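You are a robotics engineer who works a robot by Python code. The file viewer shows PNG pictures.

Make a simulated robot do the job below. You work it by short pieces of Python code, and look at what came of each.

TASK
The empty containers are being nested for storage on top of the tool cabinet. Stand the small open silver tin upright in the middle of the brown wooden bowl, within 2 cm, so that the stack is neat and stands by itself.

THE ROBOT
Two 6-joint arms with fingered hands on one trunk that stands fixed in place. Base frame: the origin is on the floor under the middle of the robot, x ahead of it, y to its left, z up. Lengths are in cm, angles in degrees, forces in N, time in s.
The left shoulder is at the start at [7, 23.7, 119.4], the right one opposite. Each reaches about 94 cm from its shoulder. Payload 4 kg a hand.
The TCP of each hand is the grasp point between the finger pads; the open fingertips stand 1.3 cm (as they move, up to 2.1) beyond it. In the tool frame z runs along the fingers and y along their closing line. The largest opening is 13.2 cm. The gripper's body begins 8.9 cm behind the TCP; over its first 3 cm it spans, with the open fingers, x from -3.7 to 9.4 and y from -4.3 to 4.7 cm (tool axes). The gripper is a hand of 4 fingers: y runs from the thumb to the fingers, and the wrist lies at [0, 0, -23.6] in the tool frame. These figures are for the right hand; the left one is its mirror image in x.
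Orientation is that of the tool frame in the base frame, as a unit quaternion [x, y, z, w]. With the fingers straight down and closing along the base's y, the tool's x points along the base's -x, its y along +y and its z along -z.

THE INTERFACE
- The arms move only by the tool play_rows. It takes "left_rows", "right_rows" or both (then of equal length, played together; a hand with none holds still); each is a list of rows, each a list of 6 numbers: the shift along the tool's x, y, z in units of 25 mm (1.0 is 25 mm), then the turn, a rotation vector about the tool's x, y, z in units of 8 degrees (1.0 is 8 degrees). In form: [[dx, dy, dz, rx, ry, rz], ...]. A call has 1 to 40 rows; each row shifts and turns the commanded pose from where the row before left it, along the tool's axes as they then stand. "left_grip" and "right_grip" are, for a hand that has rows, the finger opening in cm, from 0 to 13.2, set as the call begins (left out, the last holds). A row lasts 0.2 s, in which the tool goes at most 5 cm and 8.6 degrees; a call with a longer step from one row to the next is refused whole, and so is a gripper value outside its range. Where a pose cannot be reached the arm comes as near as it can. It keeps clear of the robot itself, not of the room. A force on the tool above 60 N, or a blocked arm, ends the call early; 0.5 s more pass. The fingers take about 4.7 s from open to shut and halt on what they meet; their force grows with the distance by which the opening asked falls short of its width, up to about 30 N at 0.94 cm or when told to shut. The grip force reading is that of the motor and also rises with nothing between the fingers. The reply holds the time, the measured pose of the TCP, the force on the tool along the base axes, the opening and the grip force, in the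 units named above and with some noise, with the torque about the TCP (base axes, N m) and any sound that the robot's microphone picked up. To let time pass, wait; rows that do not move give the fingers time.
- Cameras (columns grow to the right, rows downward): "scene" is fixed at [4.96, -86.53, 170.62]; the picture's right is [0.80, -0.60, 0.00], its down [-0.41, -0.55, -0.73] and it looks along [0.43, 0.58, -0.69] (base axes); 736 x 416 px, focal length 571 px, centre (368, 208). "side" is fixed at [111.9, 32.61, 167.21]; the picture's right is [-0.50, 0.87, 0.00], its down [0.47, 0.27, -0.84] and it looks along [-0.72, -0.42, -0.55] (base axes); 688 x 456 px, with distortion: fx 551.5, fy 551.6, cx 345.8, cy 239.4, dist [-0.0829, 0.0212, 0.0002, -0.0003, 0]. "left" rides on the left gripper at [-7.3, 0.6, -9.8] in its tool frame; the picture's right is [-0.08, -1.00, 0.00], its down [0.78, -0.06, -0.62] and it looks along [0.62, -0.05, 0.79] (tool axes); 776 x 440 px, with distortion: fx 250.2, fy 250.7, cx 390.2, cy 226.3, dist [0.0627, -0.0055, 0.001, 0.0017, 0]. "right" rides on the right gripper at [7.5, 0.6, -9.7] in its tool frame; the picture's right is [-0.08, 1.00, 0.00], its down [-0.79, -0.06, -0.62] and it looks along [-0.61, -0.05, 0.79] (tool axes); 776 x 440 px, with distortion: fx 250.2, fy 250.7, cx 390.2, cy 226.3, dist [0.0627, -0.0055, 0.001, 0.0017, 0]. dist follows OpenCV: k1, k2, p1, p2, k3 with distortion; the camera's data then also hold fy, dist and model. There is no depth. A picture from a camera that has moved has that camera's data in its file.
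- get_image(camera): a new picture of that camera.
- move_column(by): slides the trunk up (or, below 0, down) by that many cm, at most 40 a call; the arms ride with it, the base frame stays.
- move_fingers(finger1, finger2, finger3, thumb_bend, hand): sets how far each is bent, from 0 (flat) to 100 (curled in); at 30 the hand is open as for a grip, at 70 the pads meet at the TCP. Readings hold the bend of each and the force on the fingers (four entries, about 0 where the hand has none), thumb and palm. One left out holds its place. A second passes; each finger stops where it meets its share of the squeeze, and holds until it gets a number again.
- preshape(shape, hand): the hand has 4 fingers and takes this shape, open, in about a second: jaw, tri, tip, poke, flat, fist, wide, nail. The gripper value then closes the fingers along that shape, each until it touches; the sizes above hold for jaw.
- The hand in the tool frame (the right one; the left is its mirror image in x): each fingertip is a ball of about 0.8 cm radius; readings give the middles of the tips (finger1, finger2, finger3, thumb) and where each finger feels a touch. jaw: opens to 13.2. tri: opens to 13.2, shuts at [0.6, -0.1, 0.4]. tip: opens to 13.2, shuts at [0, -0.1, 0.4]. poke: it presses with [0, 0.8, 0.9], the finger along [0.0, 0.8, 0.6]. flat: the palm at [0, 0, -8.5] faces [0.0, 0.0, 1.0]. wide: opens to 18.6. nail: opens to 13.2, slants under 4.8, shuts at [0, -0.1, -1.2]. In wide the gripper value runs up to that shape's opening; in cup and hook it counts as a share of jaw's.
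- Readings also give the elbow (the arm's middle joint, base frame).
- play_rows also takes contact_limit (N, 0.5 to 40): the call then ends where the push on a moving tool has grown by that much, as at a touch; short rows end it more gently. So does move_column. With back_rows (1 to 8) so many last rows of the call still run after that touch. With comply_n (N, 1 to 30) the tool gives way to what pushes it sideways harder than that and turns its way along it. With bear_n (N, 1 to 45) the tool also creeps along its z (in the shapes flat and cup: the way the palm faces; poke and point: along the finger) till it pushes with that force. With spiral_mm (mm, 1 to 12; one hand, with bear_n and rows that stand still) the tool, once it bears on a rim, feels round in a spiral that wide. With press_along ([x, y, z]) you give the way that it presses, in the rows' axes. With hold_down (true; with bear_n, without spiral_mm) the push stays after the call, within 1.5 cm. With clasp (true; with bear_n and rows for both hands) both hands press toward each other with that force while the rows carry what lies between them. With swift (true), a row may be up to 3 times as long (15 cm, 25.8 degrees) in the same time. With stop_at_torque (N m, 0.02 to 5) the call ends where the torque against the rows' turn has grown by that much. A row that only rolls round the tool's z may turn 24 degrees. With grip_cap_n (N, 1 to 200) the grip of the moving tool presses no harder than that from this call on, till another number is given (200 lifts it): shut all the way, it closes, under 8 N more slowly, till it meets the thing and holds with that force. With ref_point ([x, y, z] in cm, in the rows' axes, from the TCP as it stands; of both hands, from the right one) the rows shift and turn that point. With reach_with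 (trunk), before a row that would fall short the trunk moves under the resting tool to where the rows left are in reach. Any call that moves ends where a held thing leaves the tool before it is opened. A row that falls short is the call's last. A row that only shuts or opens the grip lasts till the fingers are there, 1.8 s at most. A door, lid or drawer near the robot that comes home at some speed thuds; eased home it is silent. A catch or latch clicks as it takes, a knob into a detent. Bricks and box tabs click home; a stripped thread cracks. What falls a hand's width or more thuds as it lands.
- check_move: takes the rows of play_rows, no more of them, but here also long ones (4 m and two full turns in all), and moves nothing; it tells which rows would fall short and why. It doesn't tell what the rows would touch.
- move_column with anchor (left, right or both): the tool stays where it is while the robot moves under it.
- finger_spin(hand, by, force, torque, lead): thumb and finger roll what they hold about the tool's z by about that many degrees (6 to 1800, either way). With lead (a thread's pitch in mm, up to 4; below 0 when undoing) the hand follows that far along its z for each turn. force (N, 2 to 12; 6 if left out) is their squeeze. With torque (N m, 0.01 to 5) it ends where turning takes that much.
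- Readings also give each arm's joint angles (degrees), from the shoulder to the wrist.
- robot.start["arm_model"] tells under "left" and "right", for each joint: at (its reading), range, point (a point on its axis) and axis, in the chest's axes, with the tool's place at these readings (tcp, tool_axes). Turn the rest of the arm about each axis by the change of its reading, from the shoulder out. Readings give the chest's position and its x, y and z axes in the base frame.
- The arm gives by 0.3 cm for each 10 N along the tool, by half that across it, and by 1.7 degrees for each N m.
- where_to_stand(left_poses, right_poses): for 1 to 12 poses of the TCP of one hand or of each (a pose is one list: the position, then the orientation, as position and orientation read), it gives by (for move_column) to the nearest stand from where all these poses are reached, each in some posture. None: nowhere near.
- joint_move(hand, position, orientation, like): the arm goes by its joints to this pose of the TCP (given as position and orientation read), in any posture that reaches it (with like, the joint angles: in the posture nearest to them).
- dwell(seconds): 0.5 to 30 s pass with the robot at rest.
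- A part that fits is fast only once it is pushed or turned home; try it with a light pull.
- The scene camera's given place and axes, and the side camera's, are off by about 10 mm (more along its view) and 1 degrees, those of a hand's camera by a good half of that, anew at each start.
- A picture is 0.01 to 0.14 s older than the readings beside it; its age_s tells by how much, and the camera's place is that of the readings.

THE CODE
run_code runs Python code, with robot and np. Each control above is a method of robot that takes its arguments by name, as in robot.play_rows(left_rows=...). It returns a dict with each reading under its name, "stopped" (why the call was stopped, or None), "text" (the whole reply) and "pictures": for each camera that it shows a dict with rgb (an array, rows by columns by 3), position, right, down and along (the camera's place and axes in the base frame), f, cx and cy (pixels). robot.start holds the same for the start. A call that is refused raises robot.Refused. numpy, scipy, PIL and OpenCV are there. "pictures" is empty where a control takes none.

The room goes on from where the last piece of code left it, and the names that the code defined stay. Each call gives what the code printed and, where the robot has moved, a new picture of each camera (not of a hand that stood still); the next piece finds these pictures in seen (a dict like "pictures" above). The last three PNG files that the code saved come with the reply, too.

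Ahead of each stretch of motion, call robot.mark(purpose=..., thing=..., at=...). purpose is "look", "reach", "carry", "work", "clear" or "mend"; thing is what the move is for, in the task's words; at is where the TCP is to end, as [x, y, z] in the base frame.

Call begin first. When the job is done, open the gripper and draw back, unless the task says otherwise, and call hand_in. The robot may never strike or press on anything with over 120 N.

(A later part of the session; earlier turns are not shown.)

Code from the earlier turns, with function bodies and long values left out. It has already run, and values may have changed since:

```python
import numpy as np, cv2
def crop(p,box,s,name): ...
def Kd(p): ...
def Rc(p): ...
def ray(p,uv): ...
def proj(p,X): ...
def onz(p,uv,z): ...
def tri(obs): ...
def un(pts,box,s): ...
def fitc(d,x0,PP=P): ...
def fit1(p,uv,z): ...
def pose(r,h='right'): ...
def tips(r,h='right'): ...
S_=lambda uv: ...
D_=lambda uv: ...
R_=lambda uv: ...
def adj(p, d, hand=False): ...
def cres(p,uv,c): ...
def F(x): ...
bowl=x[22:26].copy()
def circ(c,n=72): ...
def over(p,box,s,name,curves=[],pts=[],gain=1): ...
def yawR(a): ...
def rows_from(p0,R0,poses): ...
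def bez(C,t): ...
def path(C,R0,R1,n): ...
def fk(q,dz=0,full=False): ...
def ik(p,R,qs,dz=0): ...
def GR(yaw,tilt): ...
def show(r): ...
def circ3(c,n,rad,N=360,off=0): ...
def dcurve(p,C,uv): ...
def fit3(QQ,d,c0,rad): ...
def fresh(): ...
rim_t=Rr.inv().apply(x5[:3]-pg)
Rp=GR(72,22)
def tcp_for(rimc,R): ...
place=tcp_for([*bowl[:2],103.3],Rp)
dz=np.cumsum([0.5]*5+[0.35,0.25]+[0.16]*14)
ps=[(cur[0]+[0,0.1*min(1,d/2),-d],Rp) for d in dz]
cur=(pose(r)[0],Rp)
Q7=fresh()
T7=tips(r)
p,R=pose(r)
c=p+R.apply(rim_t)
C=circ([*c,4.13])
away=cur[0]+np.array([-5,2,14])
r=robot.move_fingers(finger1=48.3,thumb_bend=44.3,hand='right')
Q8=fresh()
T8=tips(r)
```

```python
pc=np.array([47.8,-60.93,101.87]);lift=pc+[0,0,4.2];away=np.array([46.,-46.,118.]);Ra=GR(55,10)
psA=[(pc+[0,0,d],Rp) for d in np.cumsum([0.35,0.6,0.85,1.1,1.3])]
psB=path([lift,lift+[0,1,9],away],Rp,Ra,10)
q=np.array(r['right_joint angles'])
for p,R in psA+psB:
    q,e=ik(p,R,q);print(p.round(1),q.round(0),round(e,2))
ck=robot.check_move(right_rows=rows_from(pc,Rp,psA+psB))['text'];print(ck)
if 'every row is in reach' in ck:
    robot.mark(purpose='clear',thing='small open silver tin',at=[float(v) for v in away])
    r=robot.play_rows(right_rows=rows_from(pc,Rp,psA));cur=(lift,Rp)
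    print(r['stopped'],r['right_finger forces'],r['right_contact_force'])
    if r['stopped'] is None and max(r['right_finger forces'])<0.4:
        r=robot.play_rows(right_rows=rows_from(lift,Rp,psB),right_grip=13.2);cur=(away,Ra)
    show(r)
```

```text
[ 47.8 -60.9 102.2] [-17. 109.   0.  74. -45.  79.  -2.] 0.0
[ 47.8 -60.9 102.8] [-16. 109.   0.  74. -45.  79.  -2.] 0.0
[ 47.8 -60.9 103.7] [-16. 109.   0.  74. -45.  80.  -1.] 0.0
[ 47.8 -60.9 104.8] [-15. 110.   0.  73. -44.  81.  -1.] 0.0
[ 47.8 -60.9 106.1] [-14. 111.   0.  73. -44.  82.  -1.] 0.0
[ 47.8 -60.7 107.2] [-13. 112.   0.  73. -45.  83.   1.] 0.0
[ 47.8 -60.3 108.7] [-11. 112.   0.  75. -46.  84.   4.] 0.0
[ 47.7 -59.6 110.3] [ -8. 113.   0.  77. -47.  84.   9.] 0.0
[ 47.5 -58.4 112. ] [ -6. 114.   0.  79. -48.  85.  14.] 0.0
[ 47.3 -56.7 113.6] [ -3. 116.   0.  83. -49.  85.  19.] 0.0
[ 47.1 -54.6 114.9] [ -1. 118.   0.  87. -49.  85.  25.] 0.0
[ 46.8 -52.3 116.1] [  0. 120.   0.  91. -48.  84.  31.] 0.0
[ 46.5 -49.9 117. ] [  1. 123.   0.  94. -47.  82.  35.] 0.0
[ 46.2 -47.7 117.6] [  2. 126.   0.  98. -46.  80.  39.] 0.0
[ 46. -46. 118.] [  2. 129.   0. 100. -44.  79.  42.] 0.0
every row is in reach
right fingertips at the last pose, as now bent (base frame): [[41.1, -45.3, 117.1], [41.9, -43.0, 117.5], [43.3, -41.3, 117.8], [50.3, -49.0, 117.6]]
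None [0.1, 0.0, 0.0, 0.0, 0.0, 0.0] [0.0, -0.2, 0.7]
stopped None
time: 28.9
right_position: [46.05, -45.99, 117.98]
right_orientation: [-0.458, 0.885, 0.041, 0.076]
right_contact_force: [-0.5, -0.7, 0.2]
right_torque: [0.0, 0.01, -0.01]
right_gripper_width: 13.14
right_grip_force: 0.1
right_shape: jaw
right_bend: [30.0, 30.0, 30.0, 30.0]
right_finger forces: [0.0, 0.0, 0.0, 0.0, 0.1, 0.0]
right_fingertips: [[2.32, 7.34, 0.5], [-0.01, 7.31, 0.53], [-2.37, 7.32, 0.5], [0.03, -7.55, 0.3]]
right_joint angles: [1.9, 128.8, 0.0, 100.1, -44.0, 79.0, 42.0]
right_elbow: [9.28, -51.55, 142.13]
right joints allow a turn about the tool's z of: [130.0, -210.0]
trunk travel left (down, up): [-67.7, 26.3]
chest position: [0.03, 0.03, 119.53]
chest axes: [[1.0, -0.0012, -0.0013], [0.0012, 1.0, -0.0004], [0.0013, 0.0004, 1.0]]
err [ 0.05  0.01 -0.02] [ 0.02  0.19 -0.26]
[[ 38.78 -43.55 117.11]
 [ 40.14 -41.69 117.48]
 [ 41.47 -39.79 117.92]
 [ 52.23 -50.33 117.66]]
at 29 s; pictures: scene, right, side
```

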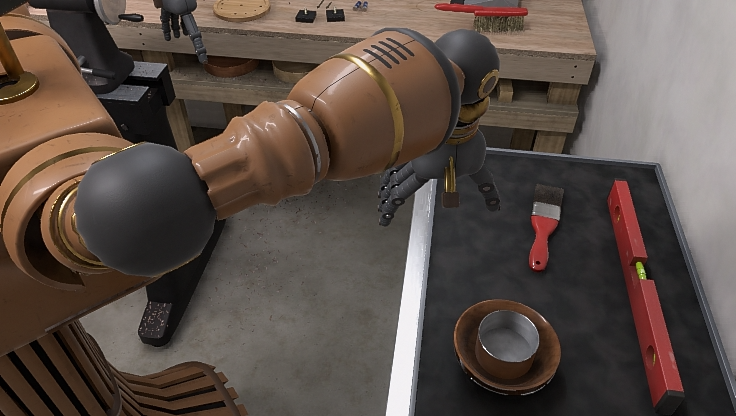

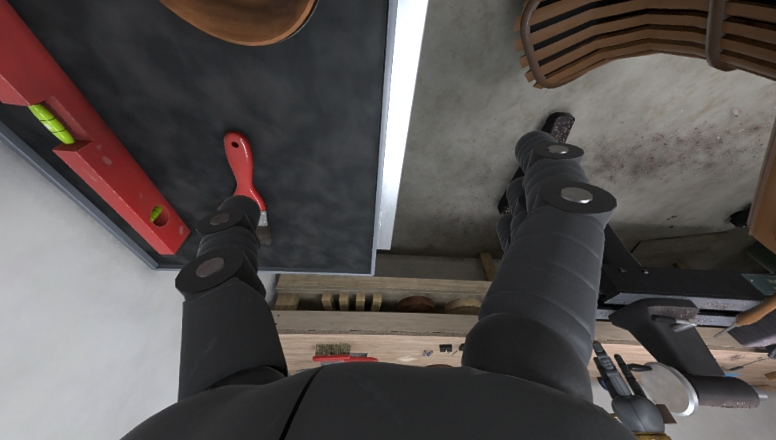

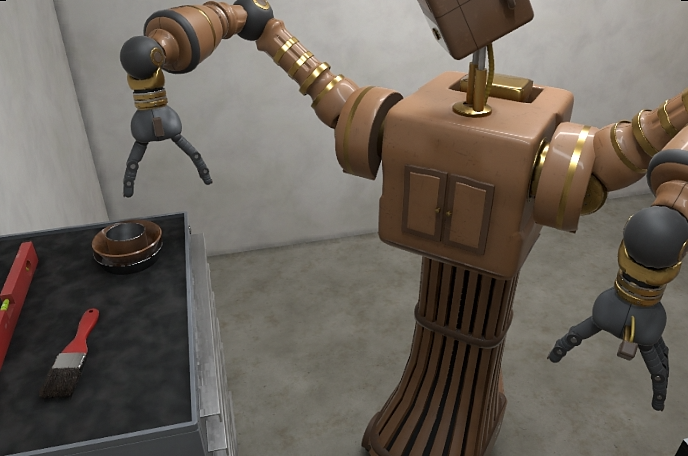

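```python
Q9=fresh()
over(Q9['scene'],(445,290,575,405),8,'a.png',gain=1.6)
over(Q9['side'],(80,205,175,280),11,'b.png',gain=1.8)
```

```text
at 29 s; pictures: a.png, b.png
```

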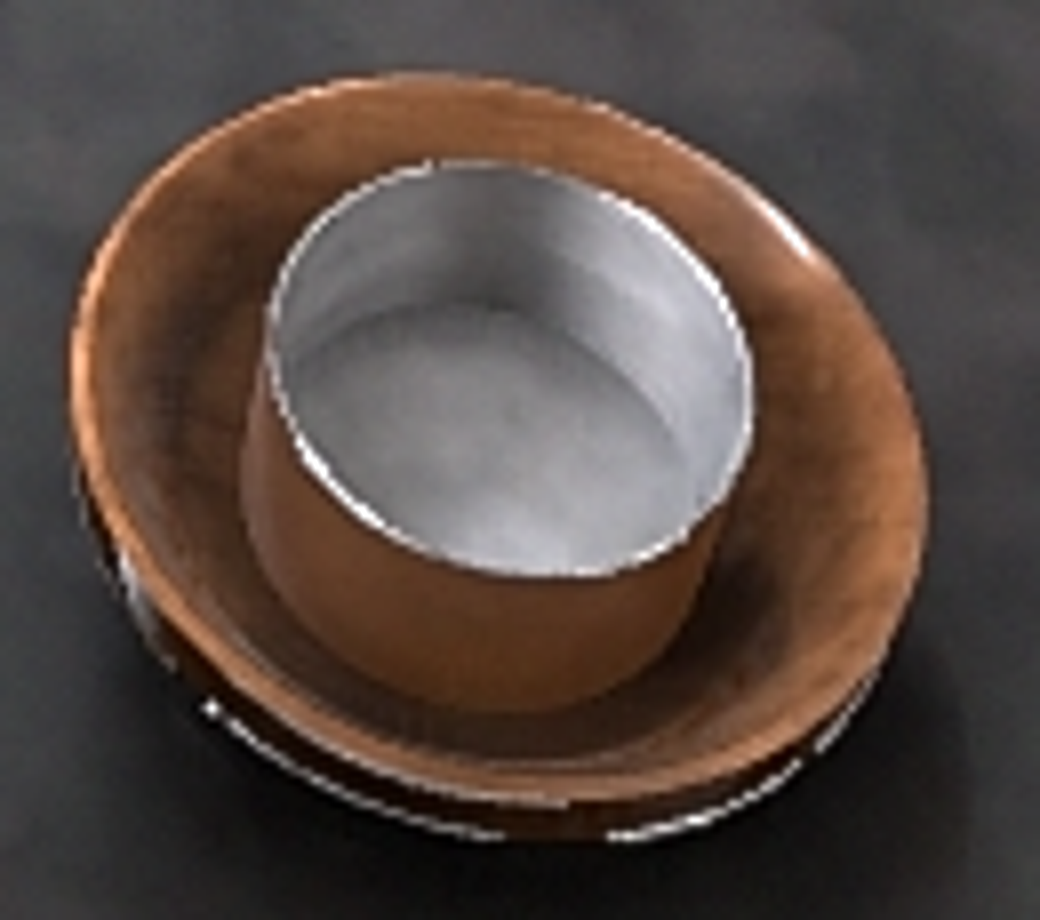

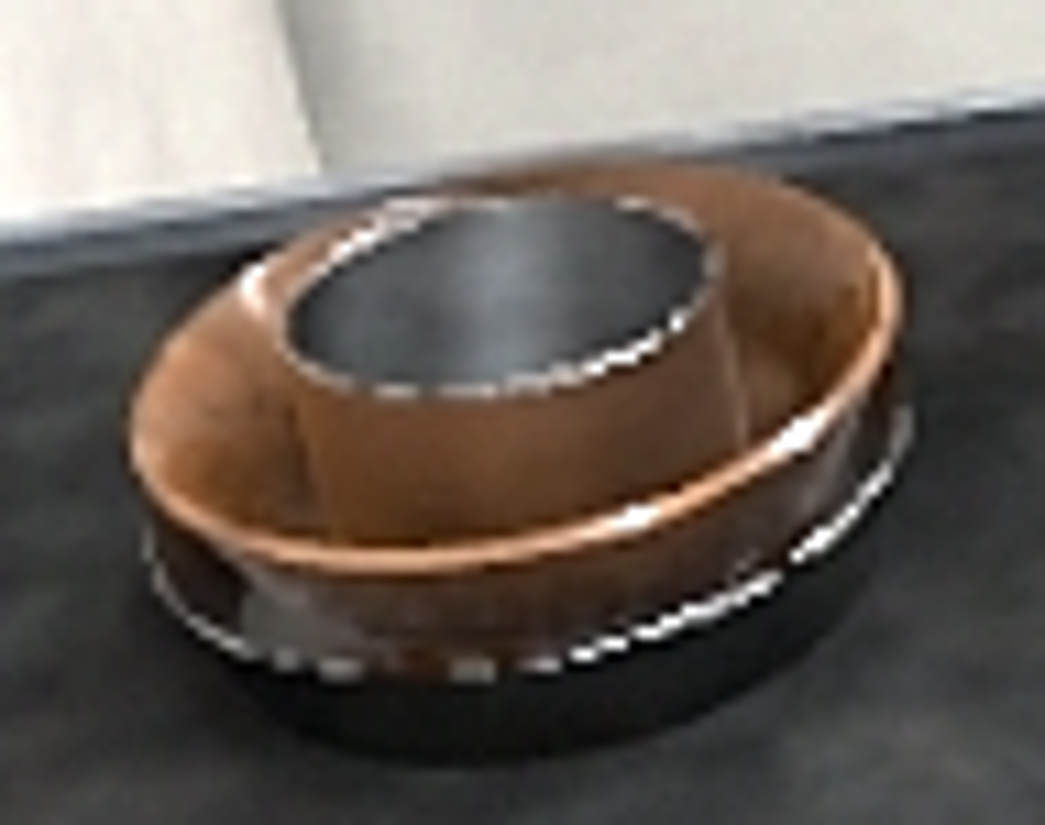

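```python
dt={'scene':un([(272,345),(292,260),(345,200),(425,166),(510,165),(600,197),(680,258),(735,340),(748,415),(725,492),(660,553),(580,573),(480,562),(370,517),(305,450)],(445,290),8),
'side':un([(282,325),(345,250),(420,210),(530,193),(635,202),(700,232),(715,270),(677,320),(610,360),(520,385),(400,392),(320,372)],(80,205),11)}
db={'scene':un([(70,380),(92,265),(160,165),(260,102),(420,72),(560,88),(690,150),(810,250),(890,365),(928,500),(905,620),(840,715),(730,780),(560,807),(400,780),(250,698),(135,570),(82,460)],(445,290),8),
'side':un([(129,430),(165,345),(245,270),(380,200),(620,158),(760,175),(860,225),(904,300),(875,385),(800,455),(650,528),(520,562),(380,575),(240,555),(160,500)],(80,205),11)}
xt=fit3(Q9,dt,[48,-61,103],4.13);xb=fit3(Q9,db,[48,-61,101],7.53)
print('offset',np.linalg.norm(xt[:2]-xb[:2]).round(2),'bowl moved',np.linalg.norm(xb[:3]-bowl[:3]).round(2))
```

```text
centre [ 47.56 -60.91 102.81] lean deg [-2.5 -1.3] rms 0.33
centre [ 47.53 -60.94 101.18] lean deg [ 0.2 -0.2] rms 0.38
offset 0.05 bowl moved 0.46
at 29 s; pictures: none, as the robot has not moved
```

Request:
hand_in()

```text
Handed in.
```

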